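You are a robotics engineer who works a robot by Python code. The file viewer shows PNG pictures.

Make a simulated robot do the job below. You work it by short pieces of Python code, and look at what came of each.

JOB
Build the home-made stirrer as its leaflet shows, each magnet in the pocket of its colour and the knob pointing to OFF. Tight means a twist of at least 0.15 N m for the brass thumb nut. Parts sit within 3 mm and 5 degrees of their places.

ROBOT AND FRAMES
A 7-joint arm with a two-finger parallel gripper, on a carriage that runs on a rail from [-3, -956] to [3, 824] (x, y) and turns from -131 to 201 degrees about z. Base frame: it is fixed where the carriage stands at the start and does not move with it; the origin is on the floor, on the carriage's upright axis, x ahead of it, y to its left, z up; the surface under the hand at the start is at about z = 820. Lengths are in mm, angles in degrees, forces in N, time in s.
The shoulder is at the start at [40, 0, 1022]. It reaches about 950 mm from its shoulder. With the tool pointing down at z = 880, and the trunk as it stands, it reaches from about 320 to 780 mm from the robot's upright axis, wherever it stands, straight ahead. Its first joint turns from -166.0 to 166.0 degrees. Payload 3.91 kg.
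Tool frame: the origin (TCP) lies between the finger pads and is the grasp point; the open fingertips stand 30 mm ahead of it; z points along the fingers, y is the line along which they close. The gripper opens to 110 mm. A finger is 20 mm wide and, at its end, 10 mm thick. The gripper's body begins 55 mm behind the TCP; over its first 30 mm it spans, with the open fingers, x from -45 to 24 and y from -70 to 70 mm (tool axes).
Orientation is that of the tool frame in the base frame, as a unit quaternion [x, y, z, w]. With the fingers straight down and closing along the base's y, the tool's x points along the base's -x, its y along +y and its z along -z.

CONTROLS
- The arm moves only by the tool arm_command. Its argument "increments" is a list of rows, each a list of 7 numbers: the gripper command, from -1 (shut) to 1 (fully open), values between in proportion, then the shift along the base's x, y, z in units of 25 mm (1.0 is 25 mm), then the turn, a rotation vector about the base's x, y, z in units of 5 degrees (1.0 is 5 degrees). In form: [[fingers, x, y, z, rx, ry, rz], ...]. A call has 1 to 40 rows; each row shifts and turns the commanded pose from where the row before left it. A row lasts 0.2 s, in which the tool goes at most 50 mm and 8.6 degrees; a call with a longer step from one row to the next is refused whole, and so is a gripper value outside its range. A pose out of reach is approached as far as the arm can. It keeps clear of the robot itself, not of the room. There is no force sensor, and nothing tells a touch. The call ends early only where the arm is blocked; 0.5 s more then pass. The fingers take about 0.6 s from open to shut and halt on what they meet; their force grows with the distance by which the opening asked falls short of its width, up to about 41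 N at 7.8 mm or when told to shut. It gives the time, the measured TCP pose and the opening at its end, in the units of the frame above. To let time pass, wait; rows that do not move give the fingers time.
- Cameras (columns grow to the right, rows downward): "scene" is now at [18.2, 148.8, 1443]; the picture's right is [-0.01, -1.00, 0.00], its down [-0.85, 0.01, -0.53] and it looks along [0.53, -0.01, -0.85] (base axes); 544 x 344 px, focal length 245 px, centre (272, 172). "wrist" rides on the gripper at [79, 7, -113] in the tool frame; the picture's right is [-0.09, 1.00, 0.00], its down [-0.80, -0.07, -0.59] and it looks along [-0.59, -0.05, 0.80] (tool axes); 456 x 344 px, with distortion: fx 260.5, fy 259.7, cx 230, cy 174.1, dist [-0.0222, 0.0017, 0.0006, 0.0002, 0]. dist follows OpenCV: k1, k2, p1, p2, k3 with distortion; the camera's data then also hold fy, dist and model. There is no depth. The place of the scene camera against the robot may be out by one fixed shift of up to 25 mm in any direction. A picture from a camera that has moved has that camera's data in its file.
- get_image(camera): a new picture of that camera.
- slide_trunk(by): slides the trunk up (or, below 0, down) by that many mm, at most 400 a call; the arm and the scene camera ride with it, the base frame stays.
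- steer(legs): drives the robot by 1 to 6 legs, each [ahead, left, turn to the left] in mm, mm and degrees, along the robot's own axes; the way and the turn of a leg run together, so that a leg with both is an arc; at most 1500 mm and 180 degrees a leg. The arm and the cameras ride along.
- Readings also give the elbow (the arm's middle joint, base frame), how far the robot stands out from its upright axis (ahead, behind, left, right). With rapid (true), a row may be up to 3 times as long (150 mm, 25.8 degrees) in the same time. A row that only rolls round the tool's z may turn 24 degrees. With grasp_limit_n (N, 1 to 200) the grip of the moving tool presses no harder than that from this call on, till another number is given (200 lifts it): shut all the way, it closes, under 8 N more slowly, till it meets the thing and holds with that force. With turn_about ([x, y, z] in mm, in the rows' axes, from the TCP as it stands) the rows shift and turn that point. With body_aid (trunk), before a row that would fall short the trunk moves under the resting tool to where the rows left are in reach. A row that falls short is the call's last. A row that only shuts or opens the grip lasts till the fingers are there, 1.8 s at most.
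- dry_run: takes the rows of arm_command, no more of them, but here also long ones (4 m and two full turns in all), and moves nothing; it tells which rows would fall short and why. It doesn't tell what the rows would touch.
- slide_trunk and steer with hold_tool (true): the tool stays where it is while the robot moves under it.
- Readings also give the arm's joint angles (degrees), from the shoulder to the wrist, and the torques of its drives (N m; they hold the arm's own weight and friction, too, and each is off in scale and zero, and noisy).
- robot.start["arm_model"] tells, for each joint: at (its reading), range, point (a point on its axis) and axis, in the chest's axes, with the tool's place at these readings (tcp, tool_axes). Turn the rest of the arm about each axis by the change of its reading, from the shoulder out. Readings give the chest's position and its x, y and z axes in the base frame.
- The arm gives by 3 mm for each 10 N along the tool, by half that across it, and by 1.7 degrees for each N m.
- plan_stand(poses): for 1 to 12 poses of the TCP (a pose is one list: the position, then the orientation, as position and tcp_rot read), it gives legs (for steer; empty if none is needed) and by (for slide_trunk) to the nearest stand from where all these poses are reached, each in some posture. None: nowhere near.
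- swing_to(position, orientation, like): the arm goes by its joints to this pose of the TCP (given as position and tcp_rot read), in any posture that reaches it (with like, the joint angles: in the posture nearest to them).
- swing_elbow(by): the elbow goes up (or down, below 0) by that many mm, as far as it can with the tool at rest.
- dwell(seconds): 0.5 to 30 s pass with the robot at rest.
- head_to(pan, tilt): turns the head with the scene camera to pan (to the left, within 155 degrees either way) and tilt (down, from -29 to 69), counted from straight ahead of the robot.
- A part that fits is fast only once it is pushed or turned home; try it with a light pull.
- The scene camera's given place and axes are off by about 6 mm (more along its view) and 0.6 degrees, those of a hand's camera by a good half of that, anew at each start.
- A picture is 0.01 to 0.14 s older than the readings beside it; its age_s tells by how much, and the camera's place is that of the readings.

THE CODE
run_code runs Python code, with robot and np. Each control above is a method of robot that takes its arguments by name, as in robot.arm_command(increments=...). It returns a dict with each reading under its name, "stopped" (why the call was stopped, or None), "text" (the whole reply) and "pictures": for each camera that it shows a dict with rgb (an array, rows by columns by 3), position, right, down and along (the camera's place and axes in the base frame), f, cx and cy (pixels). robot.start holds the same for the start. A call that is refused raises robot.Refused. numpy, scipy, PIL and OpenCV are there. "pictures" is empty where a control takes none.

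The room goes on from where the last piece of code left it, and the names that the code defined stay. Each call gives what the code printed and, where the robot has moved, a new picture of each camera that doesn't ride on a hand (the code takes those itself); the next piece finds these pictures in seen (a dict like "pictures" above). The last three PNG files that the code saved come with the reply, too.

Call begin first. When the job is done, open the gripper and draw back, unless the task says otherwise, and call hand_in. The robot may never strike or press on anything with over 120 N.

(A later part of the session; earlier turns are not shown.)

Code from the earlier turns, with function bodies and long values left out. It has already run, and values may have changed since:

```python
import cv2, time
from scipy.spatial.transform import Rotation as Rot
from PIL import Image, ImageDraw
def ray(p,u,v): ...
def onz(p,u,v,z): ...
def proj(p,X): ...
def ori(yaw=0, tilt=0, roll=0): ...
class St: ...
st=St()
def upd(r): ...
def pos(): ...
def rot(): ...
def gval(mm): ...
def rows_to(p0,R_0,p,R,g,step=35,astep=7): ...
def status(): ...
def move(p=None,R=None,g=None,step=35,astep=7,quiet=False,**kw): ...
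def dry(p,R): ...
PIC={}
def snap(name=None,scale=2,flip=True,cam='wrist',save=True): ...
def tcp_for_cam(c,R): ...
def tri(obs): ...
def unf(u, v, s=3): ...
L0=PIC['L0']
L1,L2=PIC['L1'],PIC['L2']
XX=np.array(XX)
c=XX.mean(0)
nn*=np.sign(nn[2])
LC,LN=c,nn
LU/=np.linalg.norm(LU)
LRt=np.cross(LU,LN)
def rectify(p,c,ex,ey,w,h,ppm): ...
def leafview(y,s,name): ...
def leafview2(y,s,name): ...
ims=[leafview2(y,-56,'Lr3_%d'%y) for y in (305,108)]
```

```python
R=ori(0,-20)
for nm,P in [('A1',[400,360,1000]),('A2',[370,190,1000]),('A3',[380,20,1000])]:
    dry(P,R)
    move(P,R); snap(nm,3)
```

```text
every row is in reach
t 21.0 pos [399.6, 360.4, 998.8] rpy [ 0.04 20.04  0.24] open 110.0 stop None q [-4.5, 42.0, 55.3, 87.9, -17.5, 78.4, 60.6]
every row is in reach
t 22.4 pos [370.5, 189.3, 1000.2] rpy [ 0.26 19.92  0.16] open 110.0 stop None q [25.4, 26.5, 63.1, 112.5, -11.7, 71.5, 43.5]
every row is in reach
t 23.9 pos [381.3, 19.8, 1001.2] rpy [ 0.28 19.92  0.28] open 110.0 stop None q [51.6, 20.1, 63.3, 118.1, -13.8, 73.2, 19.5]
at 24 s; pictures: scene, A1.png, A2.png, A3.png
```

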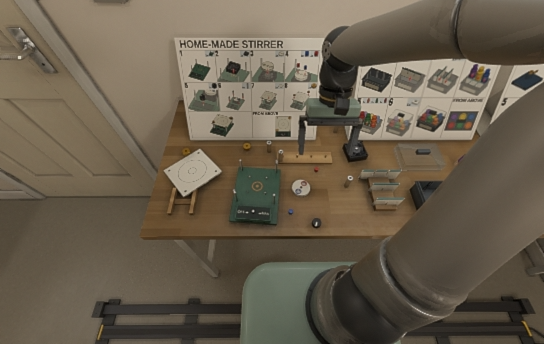

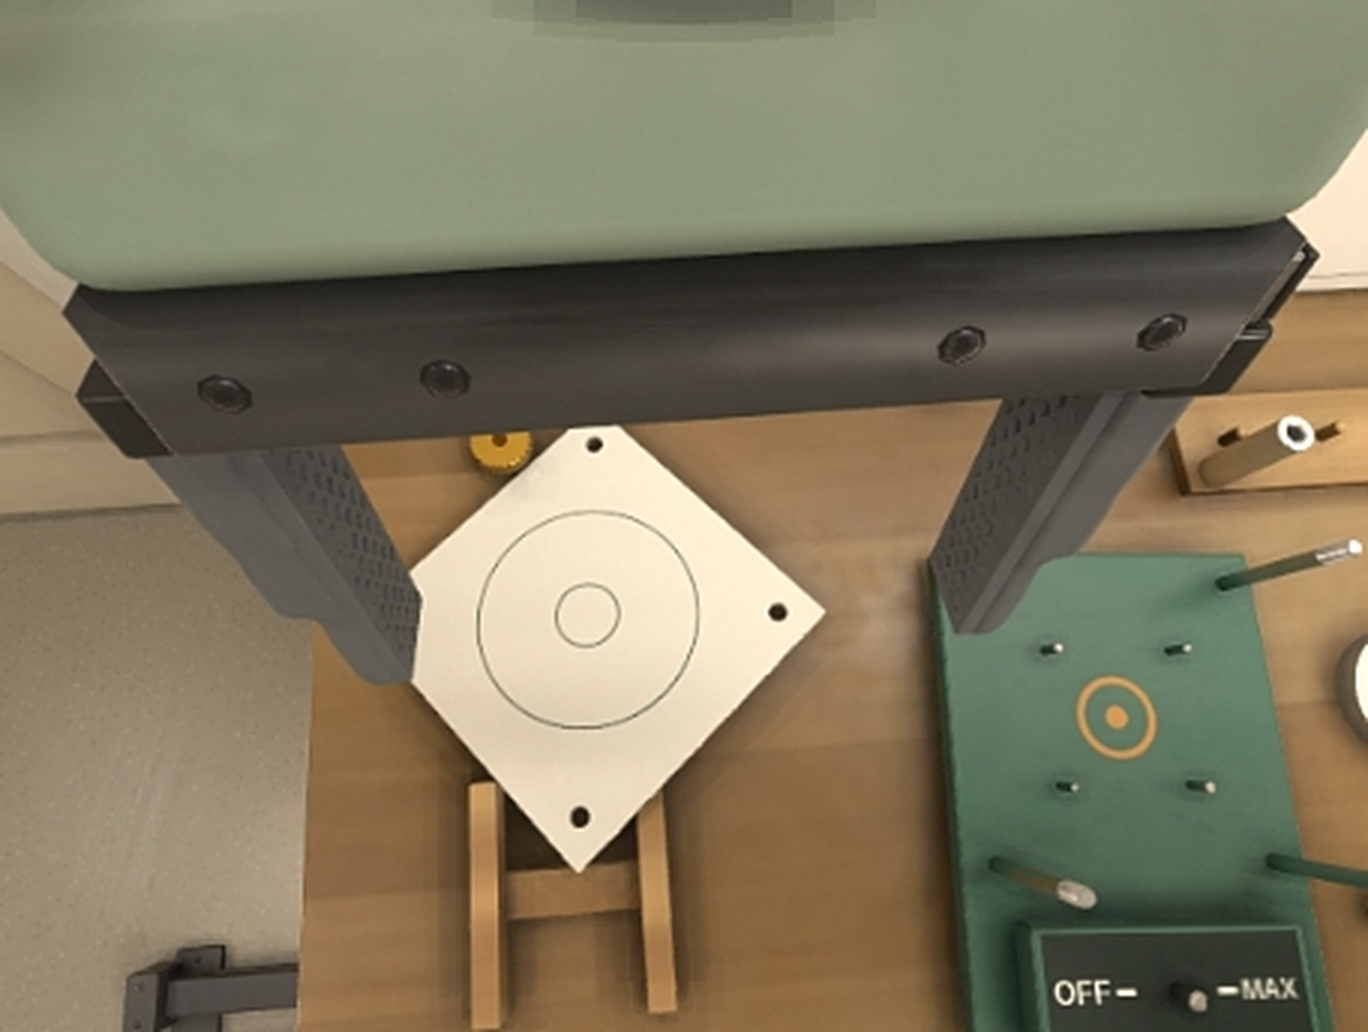

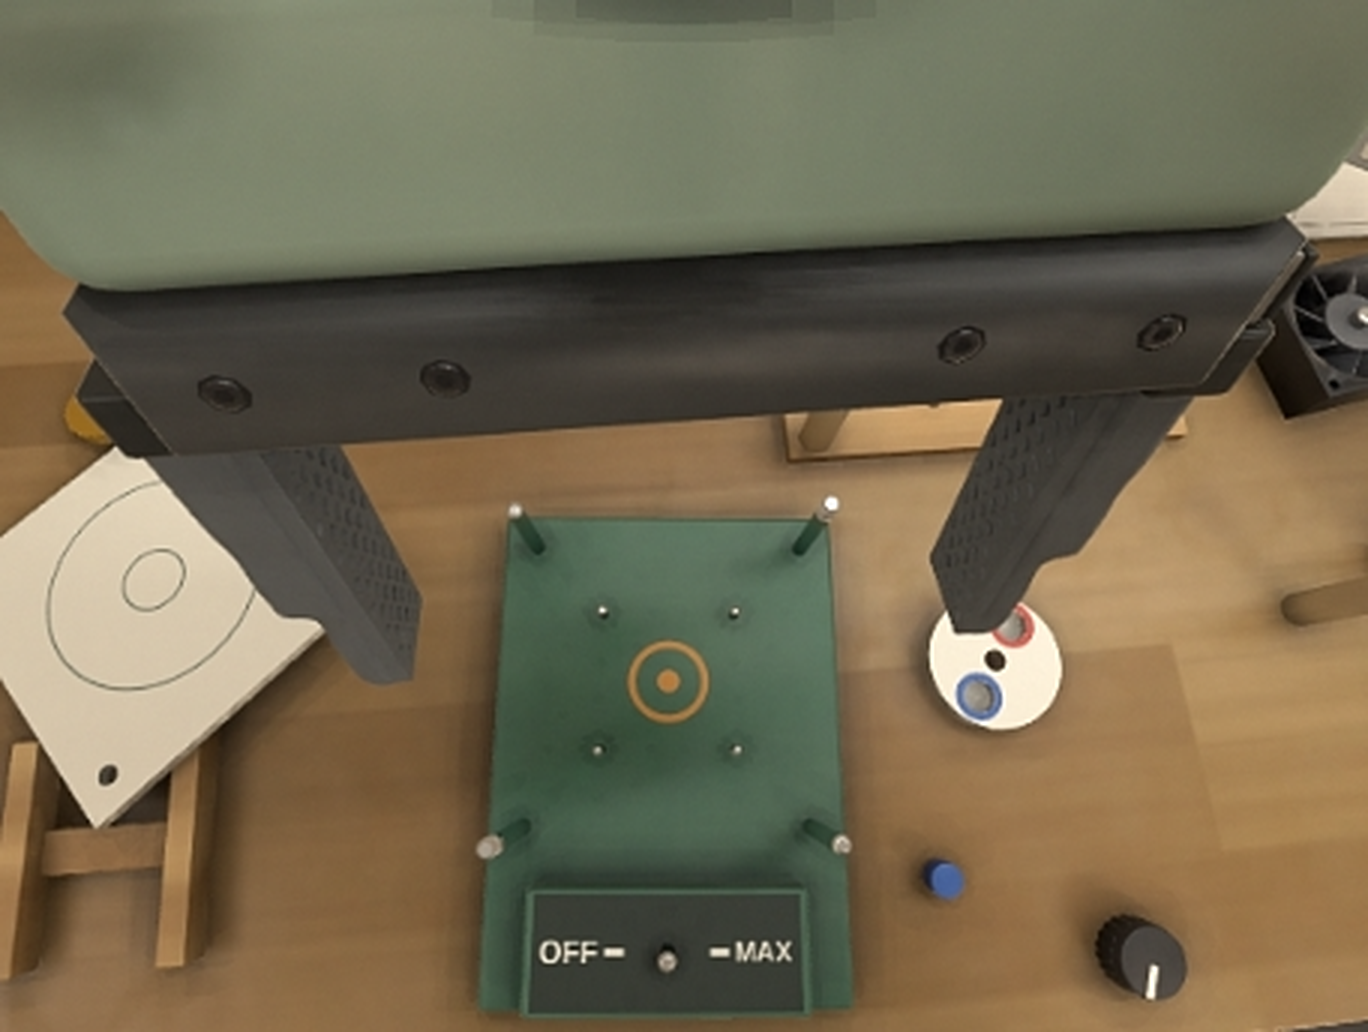

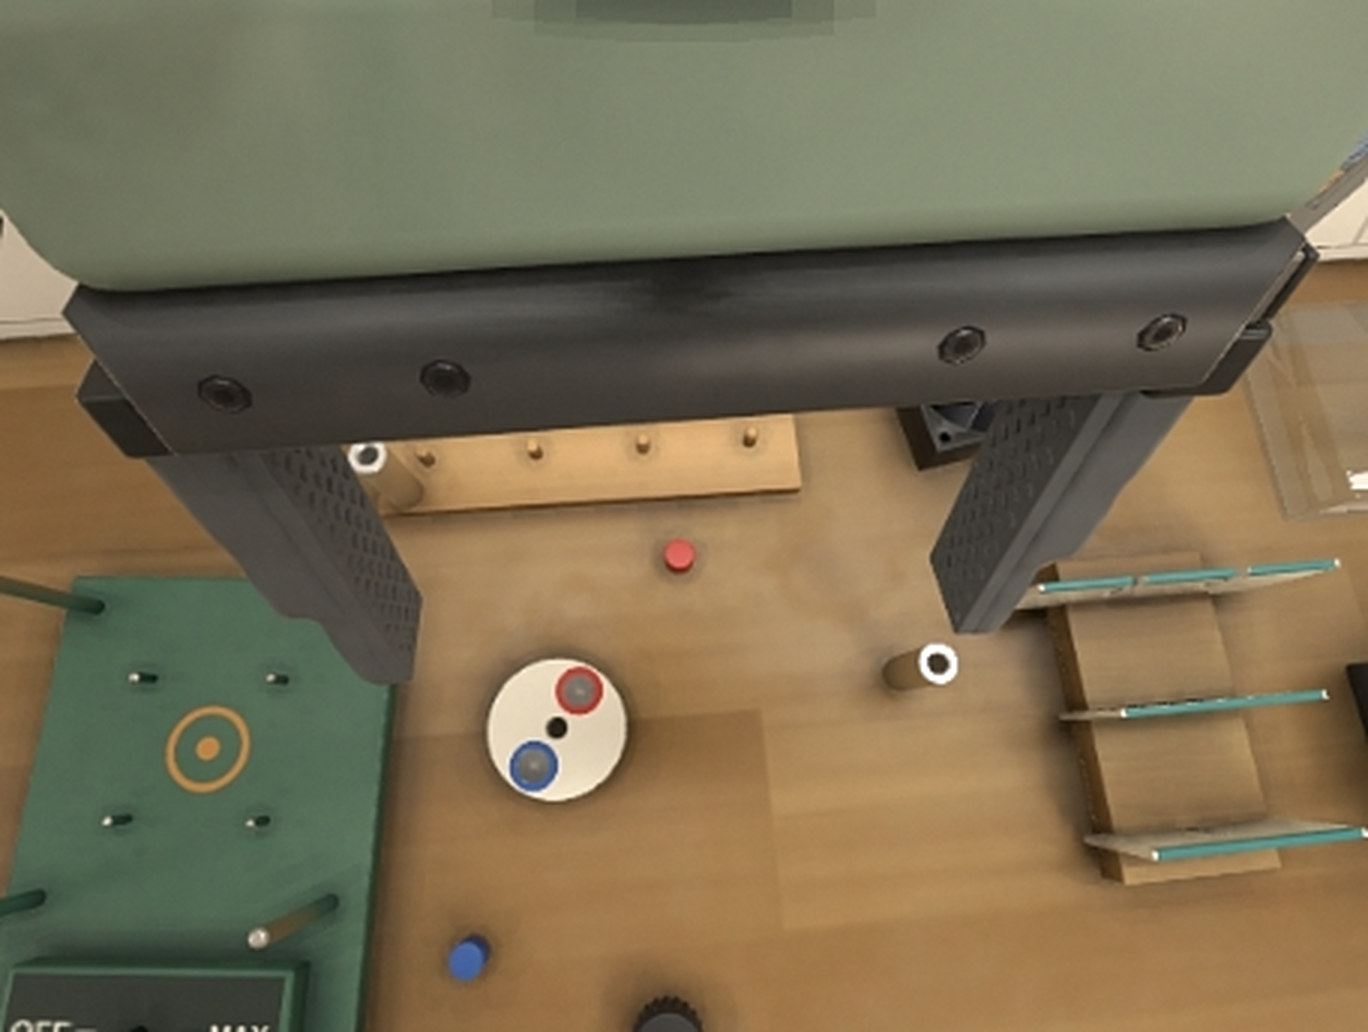

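```python
A1,A2,A3,T0=PIC['A1'],PIC['A2'],PIC['A3'],PIC['T0']
def T(*a):
    X,e=tri([(PIC[n],*unf(u,v)) for n,u,v in a]); return X,e
F={'dot':[('A1',1116,717),('A2',668,681),('A3',207,748)],
'rodBRtop':[('A1',1354,547),('A2',831,503),('T0',735,946)],
'rodBLtop':[('A2',515,510),('T0',440,947)],
'rodFLtop':[('A1',1086,897),('A2',487,848)],
'rodFRtop':[('A2',842,845),('A3',258,938)],
'pinBL':[('A1',1057,648),('A2',602,610),('A3',135,677)],
'pinBR':[('A1',1186,648),('A2',735,611),('A3',271,678)],
'pinFL':[('A1',1074,787),('A2',597,749),('A3',108,821)],
'pinFR':[('A1',1209,787),('A2',737,749),('A3',252,823)],
'shaft':[('A1',1197,999),('A2',667,962)],
'disc':[('A2',995,660),('A3',557,727)],
'blue':[('A2',946,880),('A3',466,960)],
'red':[('T0',1010,902),('A3',679,553)],
'plc':[('A1',588,615),('A2',154,579),('T0',99,998)],
'plF':[('A1',580,817),('A2',108,774)],
'plB':[('A1',594,444),('T0',173,819)],
'plR':[('A1',778,612),('T0',271,999)],
'plRc':[('A1',826,611),('T0',319,999)],
'plFc':[('A1',579,873),('A2',97,828)],
'sp2':[('A1',1296,433),('A3',367,456),('T0',751,814)],
'sp4':[('A3',938,663),('T0',1316,1015)],
'nut1':[('A1',499,440),('T0',81,817)],
'rail1':[('A1',484,783),('A2',26,744)],
'rail2':[('A1',663,1011),('A2',171,966)],
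}
for k,v in F.items():
    X,e=T(*v); print(k,X.round(1),e)
```

```text
dot [356.8 189.8 832.5] [1.47, 0.59, 1.23]
rodBRtop [404.4 133.8 895. ] [1.17, 0.47, 0.79]
rodBLtop [414.  237.5 878.6] [0.05, 0.05]
rodFLtop [310.1 245.6 891.8] [0.51, 0.51]
rodFRtop [300.4 142.6 885.3] [0.53, 0.53]
pinBL [383.7 212.5 842.7] [1.49, 0.57, 1.47]
pinBR [379.6 162.9 843.2] [1.43, 0.44, 1.27]
pinFL [334.2 216.9 842.3] [1.47, 0.4, 1.29]
pinFR [330.  166.9 842.3] [1.16, 0.18, 1.19]
shaft [267.7 196.8 854.5] [0.95, 0.95]
disc [354.1  61.7 829.7] [0.35, 0.35]
blue [278.2  95.6 832.5] [0.43, 0.43]
red [417.   10.6 831.4] [0.24, 0.24]
plc [413.  388.7 826.2] [0.89, 1.23, 0.39]
plF [339.2 394.6 832. ] [0.69, 0.69]
plB [487.  382.6 819.4] [1.35, 1.35]
plR [407.7 314.7 833.5] [0.61, 0.61]
plRc [406.5 295.9 832.9] [0.81, 0.81]
plFc [320.8 395.8 833.1] [0.59, 0.59]
sp2 [452.3 120.1 872.9] [1.59, 1.39, 0.57]
sp4 [364.5 -74.6 863.8] [0.56, 0.56]
nut1 [489.  421.7 826.1] [1.28, 1.28]
rail1 [352.9 430.  826.6] [1.29, 1.29]
rail2 [272.8 369.6 825.8] [0.66, 0.66]
at 24 s; pictures: none, as the robot has not moved
```

```python
# nominal camera in tool frame
def cam_in_tool(p):
    Ri=p['R'].inv()
    return Ri.apply(np.array(p['position'])-p['tcp']), Ri.apply(np.array([p['right'],p['down'],p['along']]))
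for n in ['A1','A2','A3','T0','L0']:
    t,M=cam_in_tool(PIC[n]); print(t.round(2),M.round(4).ravel())
CT0,CM0=cam_in_tool(PIC['A2'])
def look_pose(tg,dist,yaw,tilt,uv=(228,85),roll=0):
    R=ori(yaw,tilt,roll)
    d=CM0[2]+CM0[0]*(uv[0]-230)/260.5+CM0[1]*(uv[1]-174.1)/259.7; d/=np.linalg.norm(d)
    c=np.array(tg,float)-dist*R.apply(d)
    return c-R.apply(CT0),R
DOT=np.array([357,190,832.])
views=[(260,0,-20,(228,85)),(270,0,0,(228,60)),(270,45,-10,(228,80)),(270,90,-15,(228,80)),(280,90,10,(228,80)),(270,135,-10,(228,80)),(270,180,-20,(228,80)),(270,-45,-10,(228,80)),(270,-90,-15,(228,80)),(280,-90,10,(228,80))]
for v in views:
    P,R=look_pose(DOT,*v); print(v,P.round(0)); 
    print(robot.plan_stand(poses=[[*map(float,P),*map(float,R.as_quat())]])['text'])
```

```text
[  79.03    6.33 -114.34] [-0.0889  0.9961 -0.0012 -0.7994 -0.0722 -0.5965 -0.5942 -0.052   0.8026]
[  78.09    7.12 -113.35] [-8.720e-02  9.962e-01  8.000e-04 -8.012e-01 -6.970e-02 -5.944e-01
 -5.921e-01 -5.250e-02  8.042e-01]
[  78.77    5.84 -114.38] [-8.690e-02  9.962e-01 -1.000e-04 -8.008e-01 -7.000e-02 -5.949e-01
 -5.926e-01 -5.160e-02  8.038e-01]
[  78.25    6.57 -113.73] [-0.0899  0.9959  0.0021 -0.8021 -0.0713 -0.5929 -0.5904 -0.0549  0.8053]
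[  77.84    6.23 -112.19] [-0.0873  0.9962 -0.0022 -0.7994 -0.0714 -0.5965 -0.5944 -0.0502  0.8026]
(260, 0, -20, (228, 85)) [403. 192. 958.]
legs: []
by: 0.0
(270, 0, 0, (228, 60)) [376. 190. 982.]
legs: []
by: 0.0
(270, 45, -10, (228, 80)) [375. 210. 975.]
legs: []
by: 0.0
(270, 90, -15, (228, 80)) [355. 229. 972.]
legs: []
by: 0.0
(280, 90, 10, (228, 80)) [355. 162. 984.]
legs: []
by: 0.0
(270, 135, -10, (228, 80)) [337. 208. 975.]
legs: []
by: 0.0
(270, 180, -20, (228, 80)) [306. 188. 968.]
legs: []
by: 0.0
(270, -45, -10, (228, 80)) [377. 172. 975.]
legs: []
by: 0.0
(270, -90, -15, (228, 80)) [359. 151. 972.]
legs: []
by: 0.0
(280, -90, 10, (228, 80)) [359. 218. 984.]
legs: []
by: 0.0
at 24 s; pictures: scene
```

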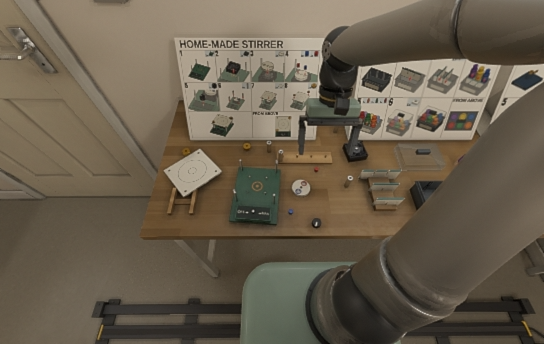

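```python
def settle(s=0.5): return upd(robot.dwell(seconds=s))
def sheet(names,fn,cols=3,rows=(0,200),scale=1):
    ims=[cv2.resize(PIC[n]['rgb'][rows[0]:rows[1]][::-1,::-1],None,fx=scale,fy=scale,interpolation=cv2.INTER_CUBIC) for n in names]
    while len(ims)%cols: ims.append(np.zeros_like(ims[0]))
    Image.fromarray(np.vstack([np.hstack(ims[i:i+cols]) for i in range(0,len(ims),cols)])).save(fn)
order=[0,1,2,3,4,5,6,7,8,9]
for i in order:
    P,R=look_pose(DOT,*views[i])
    if i==7:
        move([370,190,1000],ori(90,0),quiet=True); move([380,190,1000],ori(0,0),quiet=True)
    move(P,R,quiet=True); p1=pos(); settle()
    p=snap('C%d'%i,save=False)
    t,M=cam_in_tool(p)
    print(i,'err',(pos()-P).round(1),'settle',(pos()-p1).round(1),'roterr',(rot()*R.inv()).as_rotvec(degrees=True).round(2),'cam',t.round(2),M[2].round(4),st.r['joint angles'])
sheet(['C%d'%i for i in range(10)],'cal.png')
```

```text
0 err [-0.2  0.6  1.6] settle [-0.2  0.2 -0.1] roterr [ 0.25 -0.08  0.07] cam [  78.61    5.61 -111.25] [-0.5933 -0.053   0.8033] [20.2, 34.1, 57.6, 109.2, -17.6, 69.2, 45.4]
1 err [ 0.7 -1.   1.2] settle [-0.1  0.   0.1] roterr [-0.11 -0.11  0.  ] cam [  79.27    6.47 -114.27] [-0.5914 -0.053   0.8047] [28.1, 15.6, 64.6, 123.0, -18.2, 51.6, 47.1]
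2 err [ 0.1 -0.4  1.3] settle [ 0.1  0.  -0.2] roterr [ 0.15 -0.01 -0.27] cam [  79.      6.51 -113.31] [-0.5931 -0.0537  0.8034] [22.1, 29.4, 68.7, 116.0, -29.4, 66.6, 16.8]
3 err [-0.3  1.1  1.5] settle [ 0.2  0.1 -0.1] roterr [ 0.22 -0.19 -0.22] cam [  78.48    5.69 -112.73] [-0.5907 -0.0515  0.8053] [16.8, 34.5, 75.2, 117.5, -42.8, 74.0, -10.4]
4 err [0.4 0.7 0.8] settle [ 0.3 -0.4 -0.1] roterr [ 0.06 -0.15 -0.09] cam [  79.35    5.47 -113.82] [-0.5913 -0.0525  0.8047] [55.9, 39.8, 98.7, 130.8, -40.2, 55.2, -23.9]
5 err [-0.7 -1.1  1.6] settle [-0.3  0.2  0. ] roterr [ 0.02  0.17 -0.32] cam [  79.99    5.84 -112.35] [-0.5932 -0.0517  0.8034] [33.0, 37.7, 92.4, 128.6, -52.0, 68.4, -46.9]
6 err [-0.9 -1.2  1. ] settle [-0.4  0.1 -0.3] roterr [-0.13  0.08  0.09] cam [  80.04    8.17 -112.86] [-0.5911 -0.0542  0.8047] [42.7, 42.6, 106.9, 143.5, -69.2, 66.0, -73.2]
7 err [-0.7 -1.4 -0.4] settle [ 0.   0.1 -0.3] roterr [ 0.08  0.03 -0.1 ] cam [  78.18    7.27 -113.67] [-0.5924 -0.0519  0.8039] [31.0, 16.6, 59.9, 123.0, -6.0, 51.6, 77.1]
8 err [ 0.6 -0.7  0.7] settle [ 0.1 -0.2  0. ] roterr [ 0.11  0.   -0.  ] cam [  78.25    8.5  -113.32] [-0.5926 -0.0511  0.8039] [36.9, 4.0, 55.4, 133.0, 16.9, 41.1, 95.9]
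9 err [ 2.1 -0.4  0.6] settle [ 0.1  0.  -0.1] roterr [ 0.02  0.07 -0.09] cam [  77.51    8.03 -113.56] [-0.5907 -0.051   0.8053] [8.1, 16.4, 52.8, 119.1, -23.2, 60.2, 147.6]
at 51 s; pictures: scene, cal.png
```

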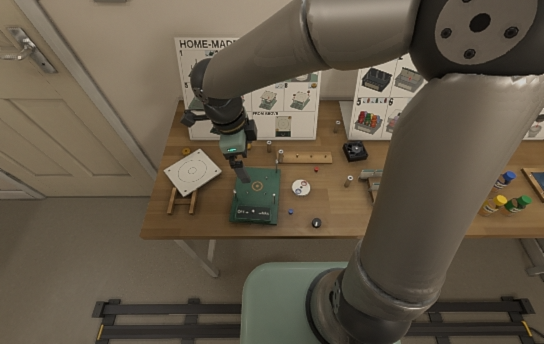

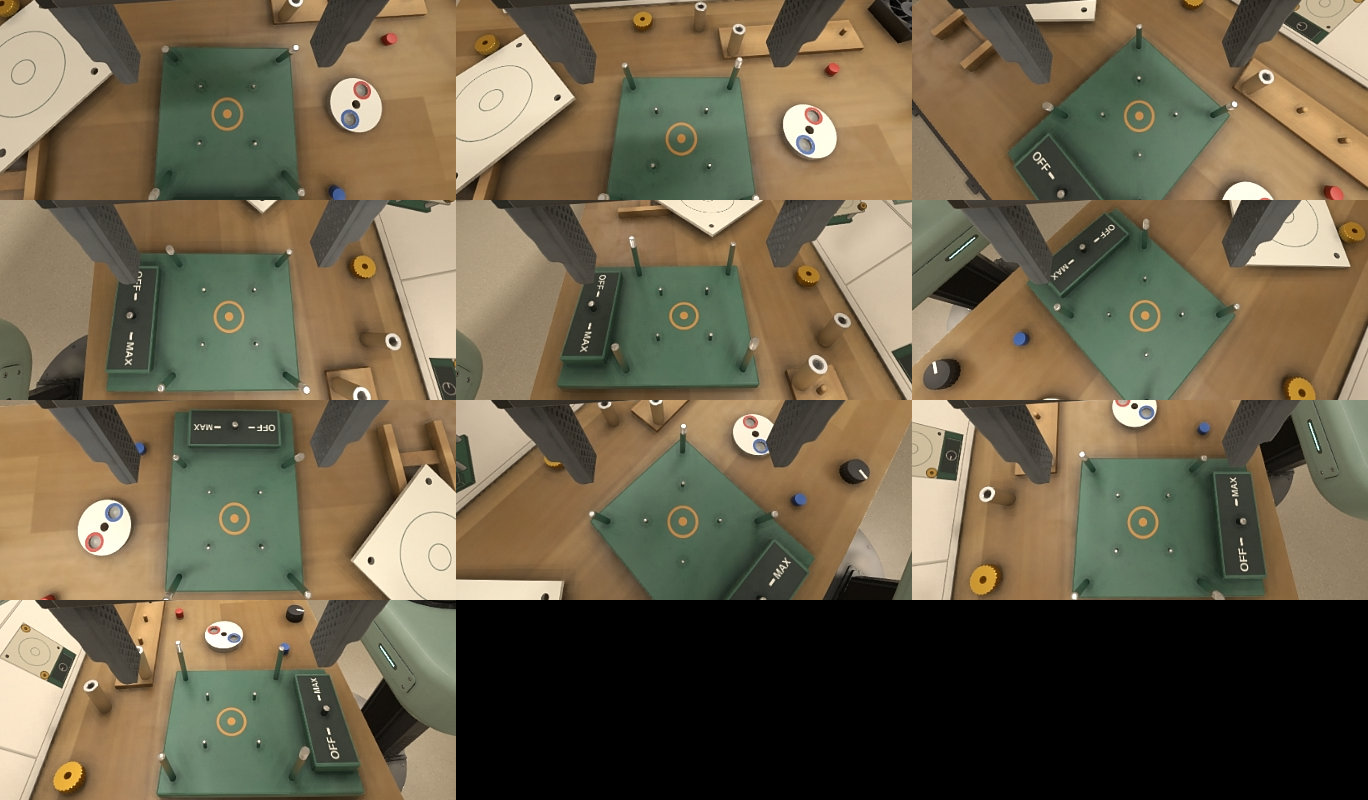

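```python
from scipy.optimize import least_squares
from scipy import ndimage as ndi
def blob(p,X,rad_mm,kind,iters=3):
    uv=proj(p,X)[0]; d=np.linalg.norm(np.array(X)-p['position']); r=rad_mm*260/((np.array(X)-p['position'])@p['along'])
    im=p['rgb'].astype(float)
    if kind=='orange': f=im[...,0]-im[...,2]*0.5-im[...,1]*0.5
    elif kind=='bright': f=im.mean(2)
    elif kind=='dark': f=-im.mean(2)
    elif kind=='blue': f=im[...,2]-im[...,0]
    elif kind=='red': f=im[...,0]-im[...,1]
    if not(r+2<uv[0]<454-r and r+2<uv[1]<185): return None
    V,U=np.mgrid[0:im.shape[0],0:im.shape[1]]
    for _ in range(iters):
        m=(U-uv[0])**2+(V-uv[1])**2<=r*r
        hi=np.percentile(f[m],97); lo=np.percentile(f[m],25)
        w=np.clip((f-lo)/(hi-lo+1e-6)-0.3,0,0.5)*m
        uv=np.array([(w*U).sum(),(w*V).sum()])/w.sum()
    return uv
feat={'dot':([356.8,189.8,832],8,'orange'),'pBL':([383.7,212.5,842.7],4.5,'bright'),'pBR':([379.6,162.9,843],4.5,'bright'),'pFL':([334.2,216.9,842.5],4.5,'bright'),'pFR':([330,166.9,842.5],4.5,'bright'),'disc':([354.1,61.7,829.7],7,'dark'),'plR':([407.7,314.7,833],8,'dark')}
names=['A1','A2','A3']+['C%d'%i for i in range(10)]
skip={('disc','C2'),('disc','C7'),('plR','A2'),('disc','A1'),('plR','C2'),('plR','C3'),('plR','C5'),('plR','C7')}
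OBS=[]
for n in names:
    for k,(X,r,kind) in feat.items():
        if (k,n) in skip: continue
        uv=blob(PIC[n],X,r,kind)
        if uv is not None: OBS.append((n,k,uv))
print(len(OBS))
CMD={'C%d'%i:look_pose(DOT,*views[i]) for i in range(10)}
CMD.update({'A1':(np.array([400,360,1000.]),ori(0,-20)),'A2':(np.array([370,190,1000.]),ori(0,-20)),'A3':(np.array([380,20,1000.]),ori(0,-20))})
allc=[cam_in_tool(PIC[n]) for n in PIC]
CTm=np.mean([c[0] for c in allc],0); CRm=Rot.from_matrix([c[1].T for c in allc]).mean()
print(CTm,CRm.as_matrix().T)
def base_pose(n,src):
    p=PIC[n]
    if src=='cam': return np.array(p['position']),Rot.from_matrix(np.array([p['right'],p['down'],p['along']]).T)
    P,R=(p['tcp'],p['R']) if src=='tcp' else CMD[n]
    return P+R.apply(CTm),R*CRm
def mkcam(p,c,Rc):
    q=dict(p); M=Rc.as_matrix().T; q['position']=c; q['right'],q['down'],q['along']=M; return q
keys=list(feat)
def fit(src,OBS):
    bp={n:base_pose(n,src) for n in set(o[0] for o in OBS)}
    def res(x):
        cams={n:mkcam(PIC[n],c+R.apply(x[:3]),R*Rot.from_rotvec(x[3:6],degrees=True)) for n,(c,R) in bp.items()}
        return np.concatenate([proj(cams[n],x[6+3*keys.index(k):9+3*keys.index(k)])[0]-uv for n,k,uv in OBS])
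    x0=np.concatenate([np.zeros(6)]+[feat[k][0] for k in keys])
    s=least_squares(res,x0,loss='soft_l1',f_scale=0.5)
    r=res(s.x).reshape(-1,2)
    print(src,'rms',np.sqrt((r**2).mean()).round(3),'med',np.median(np.abs(r)).round(3),s.x[:6].round(2)); print(s.x[6:].reshape(-1,3).round(2))
    return s.x,r
for src in ['cam','tcp','cmd']:
    x,r=fit(src,OBS)
    print([(n,e.round(1).tolist()) for (n,k,uv),e in zip(OBS,r) if k=='dot'])
```

```text
76
[  78.13733814    6.60791006 -113.32330175] [[-8.79665806e-02  9.96123423e-01  8.30518454e-05]
 [-8.01272297e-01 -7.07099550e-02 -5.94106731e-01]
 [-5.91797758e-01 -5.23280848e-02  8.04386217e-01]]
cam rms 2.424 med 0.435 [ 0.06  2.32 -0.27  0.3   0.11  0.5 ]
[[357.86 192.2  834.51]
 [384.93 213.87 844.38]
 [380.21 163.82 843.23]
 [335.49 218.53 844.65]
 [330.29 168.06 842.23]
 [354.32  63.33 828.51]
 [408.08 316.33 836.54]]
[('A1', [-0.2, 0.1]), ('A2', [1.7, 0.4]), ('A3', [1.0, 0.1]), ('C0', [1.4, 0.2]), ('C1', [1.1, 0.0]), ('C2', [0.6, -1.2]), ('C3', [0.6, -1.6]), ('C4', [0.9, -1.0]), ('C5', [1.8, -1.1]), ('C6', [1.1, -0.7]), ('C7', [1.3, 0.1]), ('C8', [-0.1, -0.3]), ('C9', [0.1, 0.1])]
tcp rms 2.758 med 0.554 [ 0.51 -1.36 -1.7  -0.27  0.17  0.46]
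[[356.87 193.12 833.69]
 [384.03 215.1  843.76]
 [379.28 165.08 843.  ]
 [334.43 219.82 844.01]
 [329.25 169.04 841.42]
 [353.68  64.9  829.18]
 [406.9  317.66 837.53]]
[('A1', [-0.2, 0.0]), ('A2', [2.1, 0.3]), ('A3', [0.6, 0.1]), ('C0', [0.3, 0.0]), ('C1', [0.6, -1.1]), ('C2', [0.7, -0.6]), ('C3', [0.3, -0.2]), ('C4', [0.0, -0.6]), ('C5', [0.5, -0.1]), ('C6', [0.7, -0.6]), ('C7', [1.0, 0.1]), ('C8', [0.8, 0.0]), ('C9', [-0.0, 0.3])]
cmd rms 2.585 med 0.732 [-2.13 -2.97 -1.55 -0.7   0.64  0.75]
[[356.97 193.07 833.26]
 [384.1  214.71 843.1 ]
 [379.1  164.89 842.76]
 [334.7  219.56 842.94]
 [329.33 168.77 840.51]
 [353.34  64.49 828.09]
 [407.46 317.18 837.73]]
[('A1', [-0.2, -0.1]), ('A2', [2.1, 0.4]), ('A3', [1.2, 0.0]), ('C0', [1.6, -0.5]), ('C1', [-0.6, -0.2]), ('C2', [0.7, -0.9]), ('C3', [0.4, 0.9]), ('C4', [-0.8, -0.2]), ('C5', [2.2, -0.7]), ('C6', [2.3, -0.2]), ('C7', [-0.2, 0.0]), ('C8', [1.6, -0.1]), ('C9', [2.0, -0.1])]
at 51 s; pictures: none, as the robot has not moved
```

```python
def crop(p,uv,half=12,s=5,marks=()):
    M=np.array([[s,0,half*s-uv[0]*s],[0,s,half*s-uv[1]*s]],float)
    im=cv2.warpAffine(p['rgb'],M,(2*half*s,2*half*s),flags=cv2.INTER_CUBIC)
    for m in marks:
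        c=(np.array(m)-uv)*s+half*s
        cv2.circle(im,(int(round(c[0])),int(round(c[1]))),1,(255,0,255),-1)
    return im
G=np.zeros((len(keys)*100,len(names)*100,3),np.uint8)
for n,k,uv in OBS:
    G[keys.index(k)*100:][:100,names.index(n)*100:][:,:100]=crop(PIC[n],uv,10,5,[uv])
Image.fromarray(G).save('det.png')
```

```text
at 51 s; pictures: det.png
```

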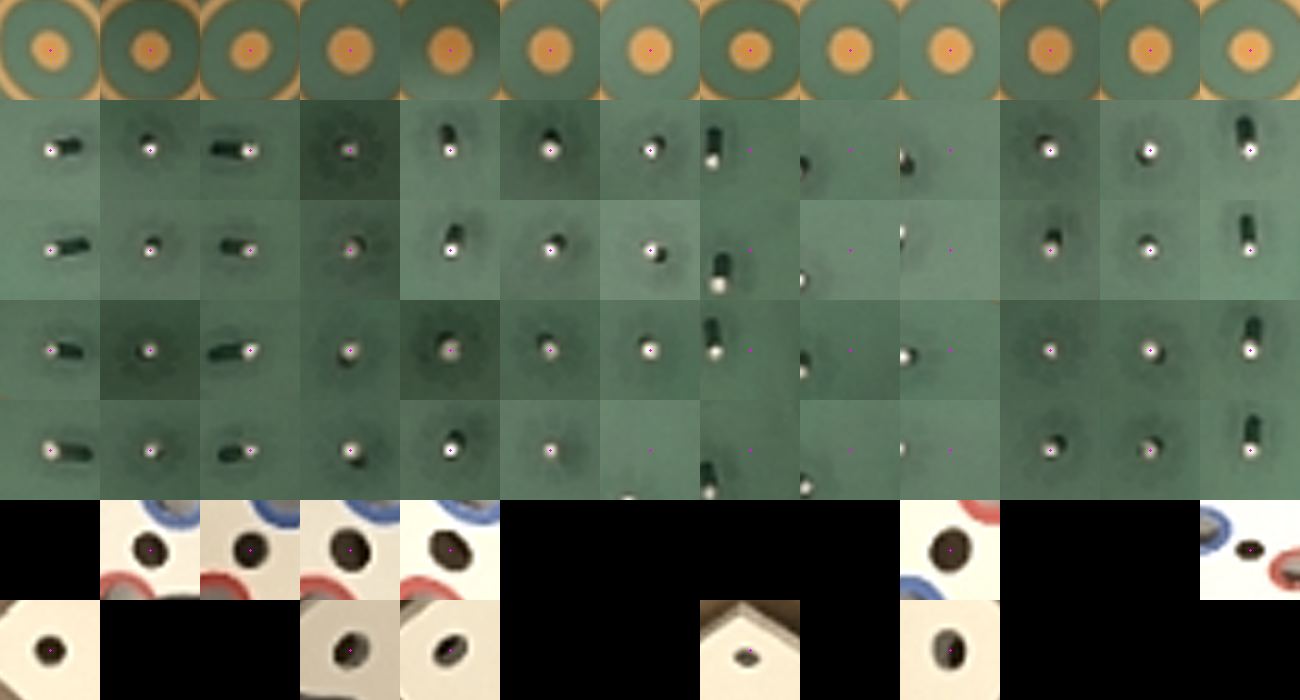

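```python
def blob_uv(p,uv,r,kind,iters=4):
    im=p['rgb'].astype(float)
    f={'orange':lambda:im[...,0]-im[...,2]*0.5-im[...,1]*0.5,'bright':lambda:im.mean(2),'dark':lambda:-im.mean(2),'blue':lambda:im[...,2]-im[...,0],'red':lambda:im[...,0]-im[...,1],'R':lambda:im[...,0]}[kind]()
    V,U=np.mgrid[0:im.shape[0],0:im.shape[1]]; uv=np.array(uv,float)
    for _ in range(iters):
        m=(U-uv[0])**2+(V-uv[1])**2<=r*r
        hi=f[m].max(); lo=np.percentile(f[m],40)
        w=np.clip((f-lo)/(hi-lo+1e-6)-0.25,0,0.5)*m
        uv=np.array([(w*U).sum(),(w*V).sum()])/w.sum()
    return uv
OB2=[]
for n in names:
    p=PIC[n]; d=[o[2] for o in OBS if o[0]==n and o[1]=='dot'][0]; off=d-proj(p,feat['dot'][0])[0]
    for (n2,k,uv) in OBS:
        if n2!=n: continue
        if k in('pBL','pBR','pFL','pFR'): uv=blob_uv(p,proj(p,feat[k][0])[0]+off,5,'R')
        if (k,n)==('plR','C4'): continue
        OB2.append((n,k,uv))
for src in ['cam','tcp','cmd']:
    x,r=fit(src,OB2)
    print([(n,e.round(1).tolist()) for (n,k,uv),e in zip(OB2,r) if k=='dot'])
    print([(n,k,e.round(1).tolist()) for (n,k,uv),e in zip(OB2,r) if abs(e).max()>2])
```

```text
cam rms 0.532 med 0.278 [ 1.68  0.65 -2.34 -0.1   0.01  0.46]
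[[357.69 192.58 834.79]
 [384.84 215.11 846.06]
 [380.24 165.56 846.13]
 [335.34 219.68 845.48]
 [330.79 170.24 845.78]
 [354.32  64.2  830.1 ]
 [408.08 317.33 837.67]]
[('A1', [-0.0, -0.1]), ('A2', [1.0, 0.2]), ('A3', [-0.0, 0.1]), ('C0', [0.6, 0.5]), ('C1', [0.3, 0.4]), ('C2', [-0.1, -0.6]), ('C3', [-0.2, -0.7]), ('C4', [0.1, -0.3]), ('C5', [0.6, -0.2]), ('C6', [-0.4, -0.0]), ('C7', [0.2, 0.1]), ('C8', [-1.4, -0.3]), ('C9', [-1.2, 0.2])]
[]
tcp rms 0.5 med 0.224 [ 1.56 -1.1  -3.29 -0.32  0.07  0.42]
[[356.79 193.22 834.37]
 [383.98 215.8  845.61]
 [379.39 166.09 845.59]
 [334.39 220.36 845.02]
 [329.84 170.74 845.32]
 [353.71  65.16 830.39]
 [407.07 317.94 838.67]]
[('A1', [0.1, -0.1]), ('A2', [1.7, 0.2]), ('A3', [-0.1, 0.0]), ('C0', [-0.2, -0.0]), ('C1', [0.1, -0.8]), ('C2', [0.3, -0.4]), ('C3', [-0.2, -0.0]), ('C4', [-0.4, -0.1]), ('C5', [0.0, 0.2]), ('C6', [0.0, -0.4]), ('C7', [0.5, 0.2]), ('C8', [0.1, 0.1]), ('C9', [-0.6, 0.7])]
[]
cmd rms 0.8 med 0.383 [-0.1  -2.53 -3.03 -0.67  0.5   0.69]
[[356.83 193.46 833.39]
 [383.95 216.02 844.78]
 [379.28 166.41 844.79]
 [334.56 220.66 844.03]
 [329.91 171.07 844.03]
 [353.35  65.53 829.21]
 [407.77 318.03 837.33]]
[('A1', [-0.1, -0.2]), ('A2', [1.3, 0.3]), ('A3', [-0.0, 0.0]), ('C0', [0.6, -0.5]), ('C1', [-1.6, -0.0]), ('C2', [-0.2, -0.5]), ('C3', [-0.8, 1.5]), ('C4', [-1.9, 0.4]), ('C5', [0.8, -0.1]), ('C6', [0.6, 0.2]), ('C7', [-1.4, -0.2]), ('C8', [0.1, -0.3]), ('C9', [0.6, -0.1])]
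[('C1', 'disc', [-2.8, 0.4]), ('C4', 'pFL', [-2.2, 0.3])]
at 51 s; pictures: none, as the robot has not moved
```

```python
def avg_pose(p):
    c1=np.array(p['position']); R1=Rot.from_matrix(np.array([p['right'],p['down'],p['along']]).T)
    return c1,R1,p['tcp']+p['R'].apply(CTm),p['R']*CRm
def fit2(OBS,feat0,spx=0.2,verbose=True):
    ns=sorted(set(o[0] for o in OBS)); ks=list(feat0)
    # unknown: mount(6), feats, per-view tool pose deviations from the TCP reading (6)
    def res(x):
        out=[]; cams={}
        for i,n in enumerate(ns):
            p=PIC[n]; d=x[6+3*len(ks)+6*i:][:6]
            P=p['tcp']+d[:3]; R=Rot.from_rotvec(d[3:],degrees=True)*p['R']
            cams[n]=mkcam(p,P+R.apply(CTm+x[:3]),R*CRm*Rot.from_rotvec(x[3:6],degrees=True))
            c1,R1,_,_=avg_pose(p)
            out+= [d[:3]/0.5,d[3:]/0.12,(P+R.apply(CTm)-c1)/0.6,(R*CRm*R1.inv()).as_rotvec(degrees=True)/0.1]
        out+=[(proj(cams[n],x[6+3*ks.index(k):][:3])[0]-uv)/spx for n,k,uv in OBS]
        out+=[x[:3]/3,x[3:6]/0.4]
        return np.concatenate(out)
    x0=np.concatenate([np.zeros(6)]+[feat0[k] for k in ks]+[np.zeros(6*len(ns))])
    s=least_squares(res,x0,loss='soft_l1',f_scale=2.)
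    C=np.linalg.inv(s.jac.T@s.jac); sd=np.sqrt(np.diag(C))
    r=res(s.x); rv=r[:12*len(ns)].reshape(-1,12); rp=r[12*len(ns):-6]*spx
    if verbose:
        print('mount',s.x[:6].round(2),'sd',sd[:6].round(2)); print('px rms',rp.std().round(3)); print('pose res rms',(np.sqrt((rv**2).mean(0))*np.repeat([.5,.12,.6,.1],3)).round(2))
        for i,k in enumerate(ks): print(k,s.x[6+3*i:][:3].round(2),sd[6+3*i:][:3].round(2))
    return s.x[:6],{k:s.x[6+3*i:][:3] for i,k in enumerate(ks)},dict(zip(ns,rv))
mount,FX,rv=fit2(OB2,{k:np.array(v[0],float) for k,v in feat.items()})
for n in rv: print(n,(rv[n]*np.repeat([.5,.12,.6,.1],3)).round(2))
def toolcam(p,m=None):
    m=mount if m is None else m
    return mkcam(p,CTm+m[:3],CRm*Rot.from_rotvec(m[3:],degrees=True))
tc=toolcam(PIC['C6'])
Xs=[[sx*10,sy*y,30] for sx in(-1,1) for sy in(-1,1) for y in (55,65)]
im=cv2.resize(PIC['C8']['rgb'][90:220,90:380],None,fx=5,fy=5,interpolation=cv2.INTER_CUBIC)
for uv in proj(tc,Xs): cv2.circle(im,(int((uv[0]-90+.5)*5),int((uv[1]-90+.5)*5)),2,(255,0,255),-1)
Image.fromarray(im).save('f.png')
```

```text
mount [ 0.46  1.31 -2.68  0.12  0.15  0.38] sd [0.68 0.39 1.02 0.14 0.08 0.11]
px rms 0.121
pose res rms [0.53 0.54 0.37 0.05 0.05 0.07 0.77 0.41 0.46 0.04 0.05 0.04]
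dot [357.12 192.97 834.2 ] [0.18 0.17 0.84]
pBL [384.32 215.59 845.47] [0.2  0.19 0.83]
pBR [379.79 165.9  845.42] [0.19 0.18 0.83]
pFL [334.72 220.09 845.13] [0.19 0.19 0.84]
pFR [330.25 170.49 845.29] [0.19 0.18 0.84]
disc [354.11  64.71 829.51] [0.32 0.36 0.96]
plR [407.25 317.98 838.31] [0.36 0.36 0.96]
A1 [-0.16 -0.17  0.5   0.03 -0.08 -0.02  0.14  0.05 -0.81 -0.01  0.09  0.05]
A2 [ 0.46  1.25 -0.16  0.09 -0.06  0.02  0.27  0.52 -0.19  0.11 -0.04 -0.03]
A3 [ 0.15 -0.59  0.29 -0.02 -0.06 -0.04  0.26  0.25 -0.96 -0.05 -0.   -0.09]
C0 [-0.38 -0.48 -0.98  0.   -0.1   0.02  0.53  0.49  0.75  0.04  0.    0.01]
C1 [-0.73  0.23  0.4  -0.05  0.03  0.11  0.46  0.33 -0.51  0.05 -0.    0.02]
C2 [-0.54 -0.5   0.12 -0.01 -0.04  0.   -0.1   0.19 -0.04 -0.01  0.09 -0.01]
C3 [ 0.56 -0.39 -0.23 -0.05  0.02  0.01 -0.31  0.21  0.3   0.03 -0.02 -0.02]
C4 [ 0.64 -0.72  0.13 -0.01 -0.02 -0.01 -0.55  0.59 -0.13  0.02  0.01 -0.02]
C5 [ 0.61 -0.43 -0.21  0.05  0.08  0.08 -1.1   0.39  0.35 -0.02  0.01  0.01]
C6 [ 0.96 -0.37  0.06  0.08 -0.   -0.13 -1.    0.92 -0.16  0.    0.04 -0.03]
C7 [ 0.54  0.32  0.32 -0.02 -0.02  0.1  -0.07 -0.14 -0.06  0.03 -0.02 -0.03]
C8 [ 0.38  0.03  0.29 -0.03 -0.01 -0.11 -1.46 -0.02  0.24  0.03  0.12  0.04]
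C9 [-0.1  -0.52  0.1   0.04  0.07  0.07 -1.51 -0.   -0.18 -0.05  0.07 -0.04]
at 51 s; pictures: f.png
```

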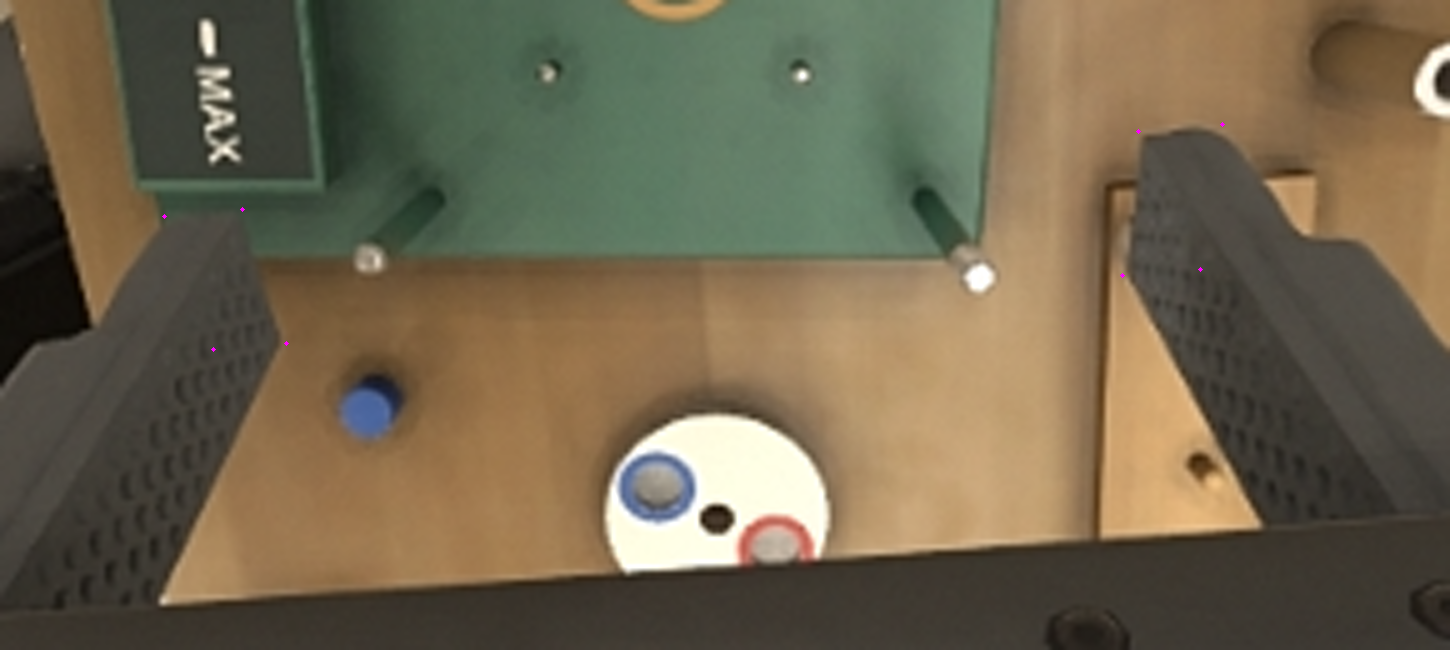

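```python
def cal(p):
    c1,R1,c2,R2=avg_pose(p)
    c=0.4*c1+0.6*c2; Rc=Rot.concatenate([R1,R2]).mean()
    Rt=Rc*CRm.inv()
    q=mkcam(p,c+Rt.apply(mount[:3]),Rc*Rot.from_rotvec(mount[3:],degrees=True))
    q['tcpf']=c-Rt.apply(CTm); q['Rf']=Rt
    return q
CAM={}
def shot(name,scale=3,save=True,wait=True):
    if wait: settle()
    p=snap(name,save=False); CAM[name]=cal(p)
    if save:
        im=cv2.resize(p['rgb'][:216][::-1,::-1],None,fx=scale,fy=scale,interpolation=cv2.INTER_CUBIC)
        Image.fromarray(im).save(name+'.png')
    return CAM[name]
def uf(u,v,s=3): return 455-((u+.5)/s-.5), 215-((v+.5)/s-.5)
for n in PIC: CAM[n]=cal(PIC[n])
PL=np.array([413,391,832.])
move([370,220,1000],ori(0,0),quiet=True)
for i,v in enumerate([(270,0,-5,(228,85)),(270,90,20,(228,85)),(280,-60,-10,(228,85))]):
    P,R=look_pose(PL,*v); print(P.round(0))
    if i==2: move([400,370,1000],ori(0,0),quiet=True)
    move(P,R); shot('P%d'%i)
```

```text
[423. 393. 976.]
t 55.9 pos [421.1, 392.8, 974.4] rpy [-0.11  5.04 -0.01] open 110.0 stop None q [-6.3, 45.7, 60.7, 89.2, -36.6, 71.6, 72.6]
[411. 339. 966.]
t 59.6 pos [409.4, 338.1, 967.0] rpy [  0.14 -20.36  90.14] open 110.0 stop None q [21.8, 56.3, 86.8, 112.2, -57.0, 55.2, -5.6]
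[426. 374. 984.]
t 65.5 pos [425.1, 371.9, 985.0] rpy [  0.2    9.78 -59.86] open 110.0 stop None q [-3.9, 35.7, 51.7, 95.7, -21.3, 58.5, 119.7]
at 66 s; pictures: scene, P0.png, P1.png, P2.png
```

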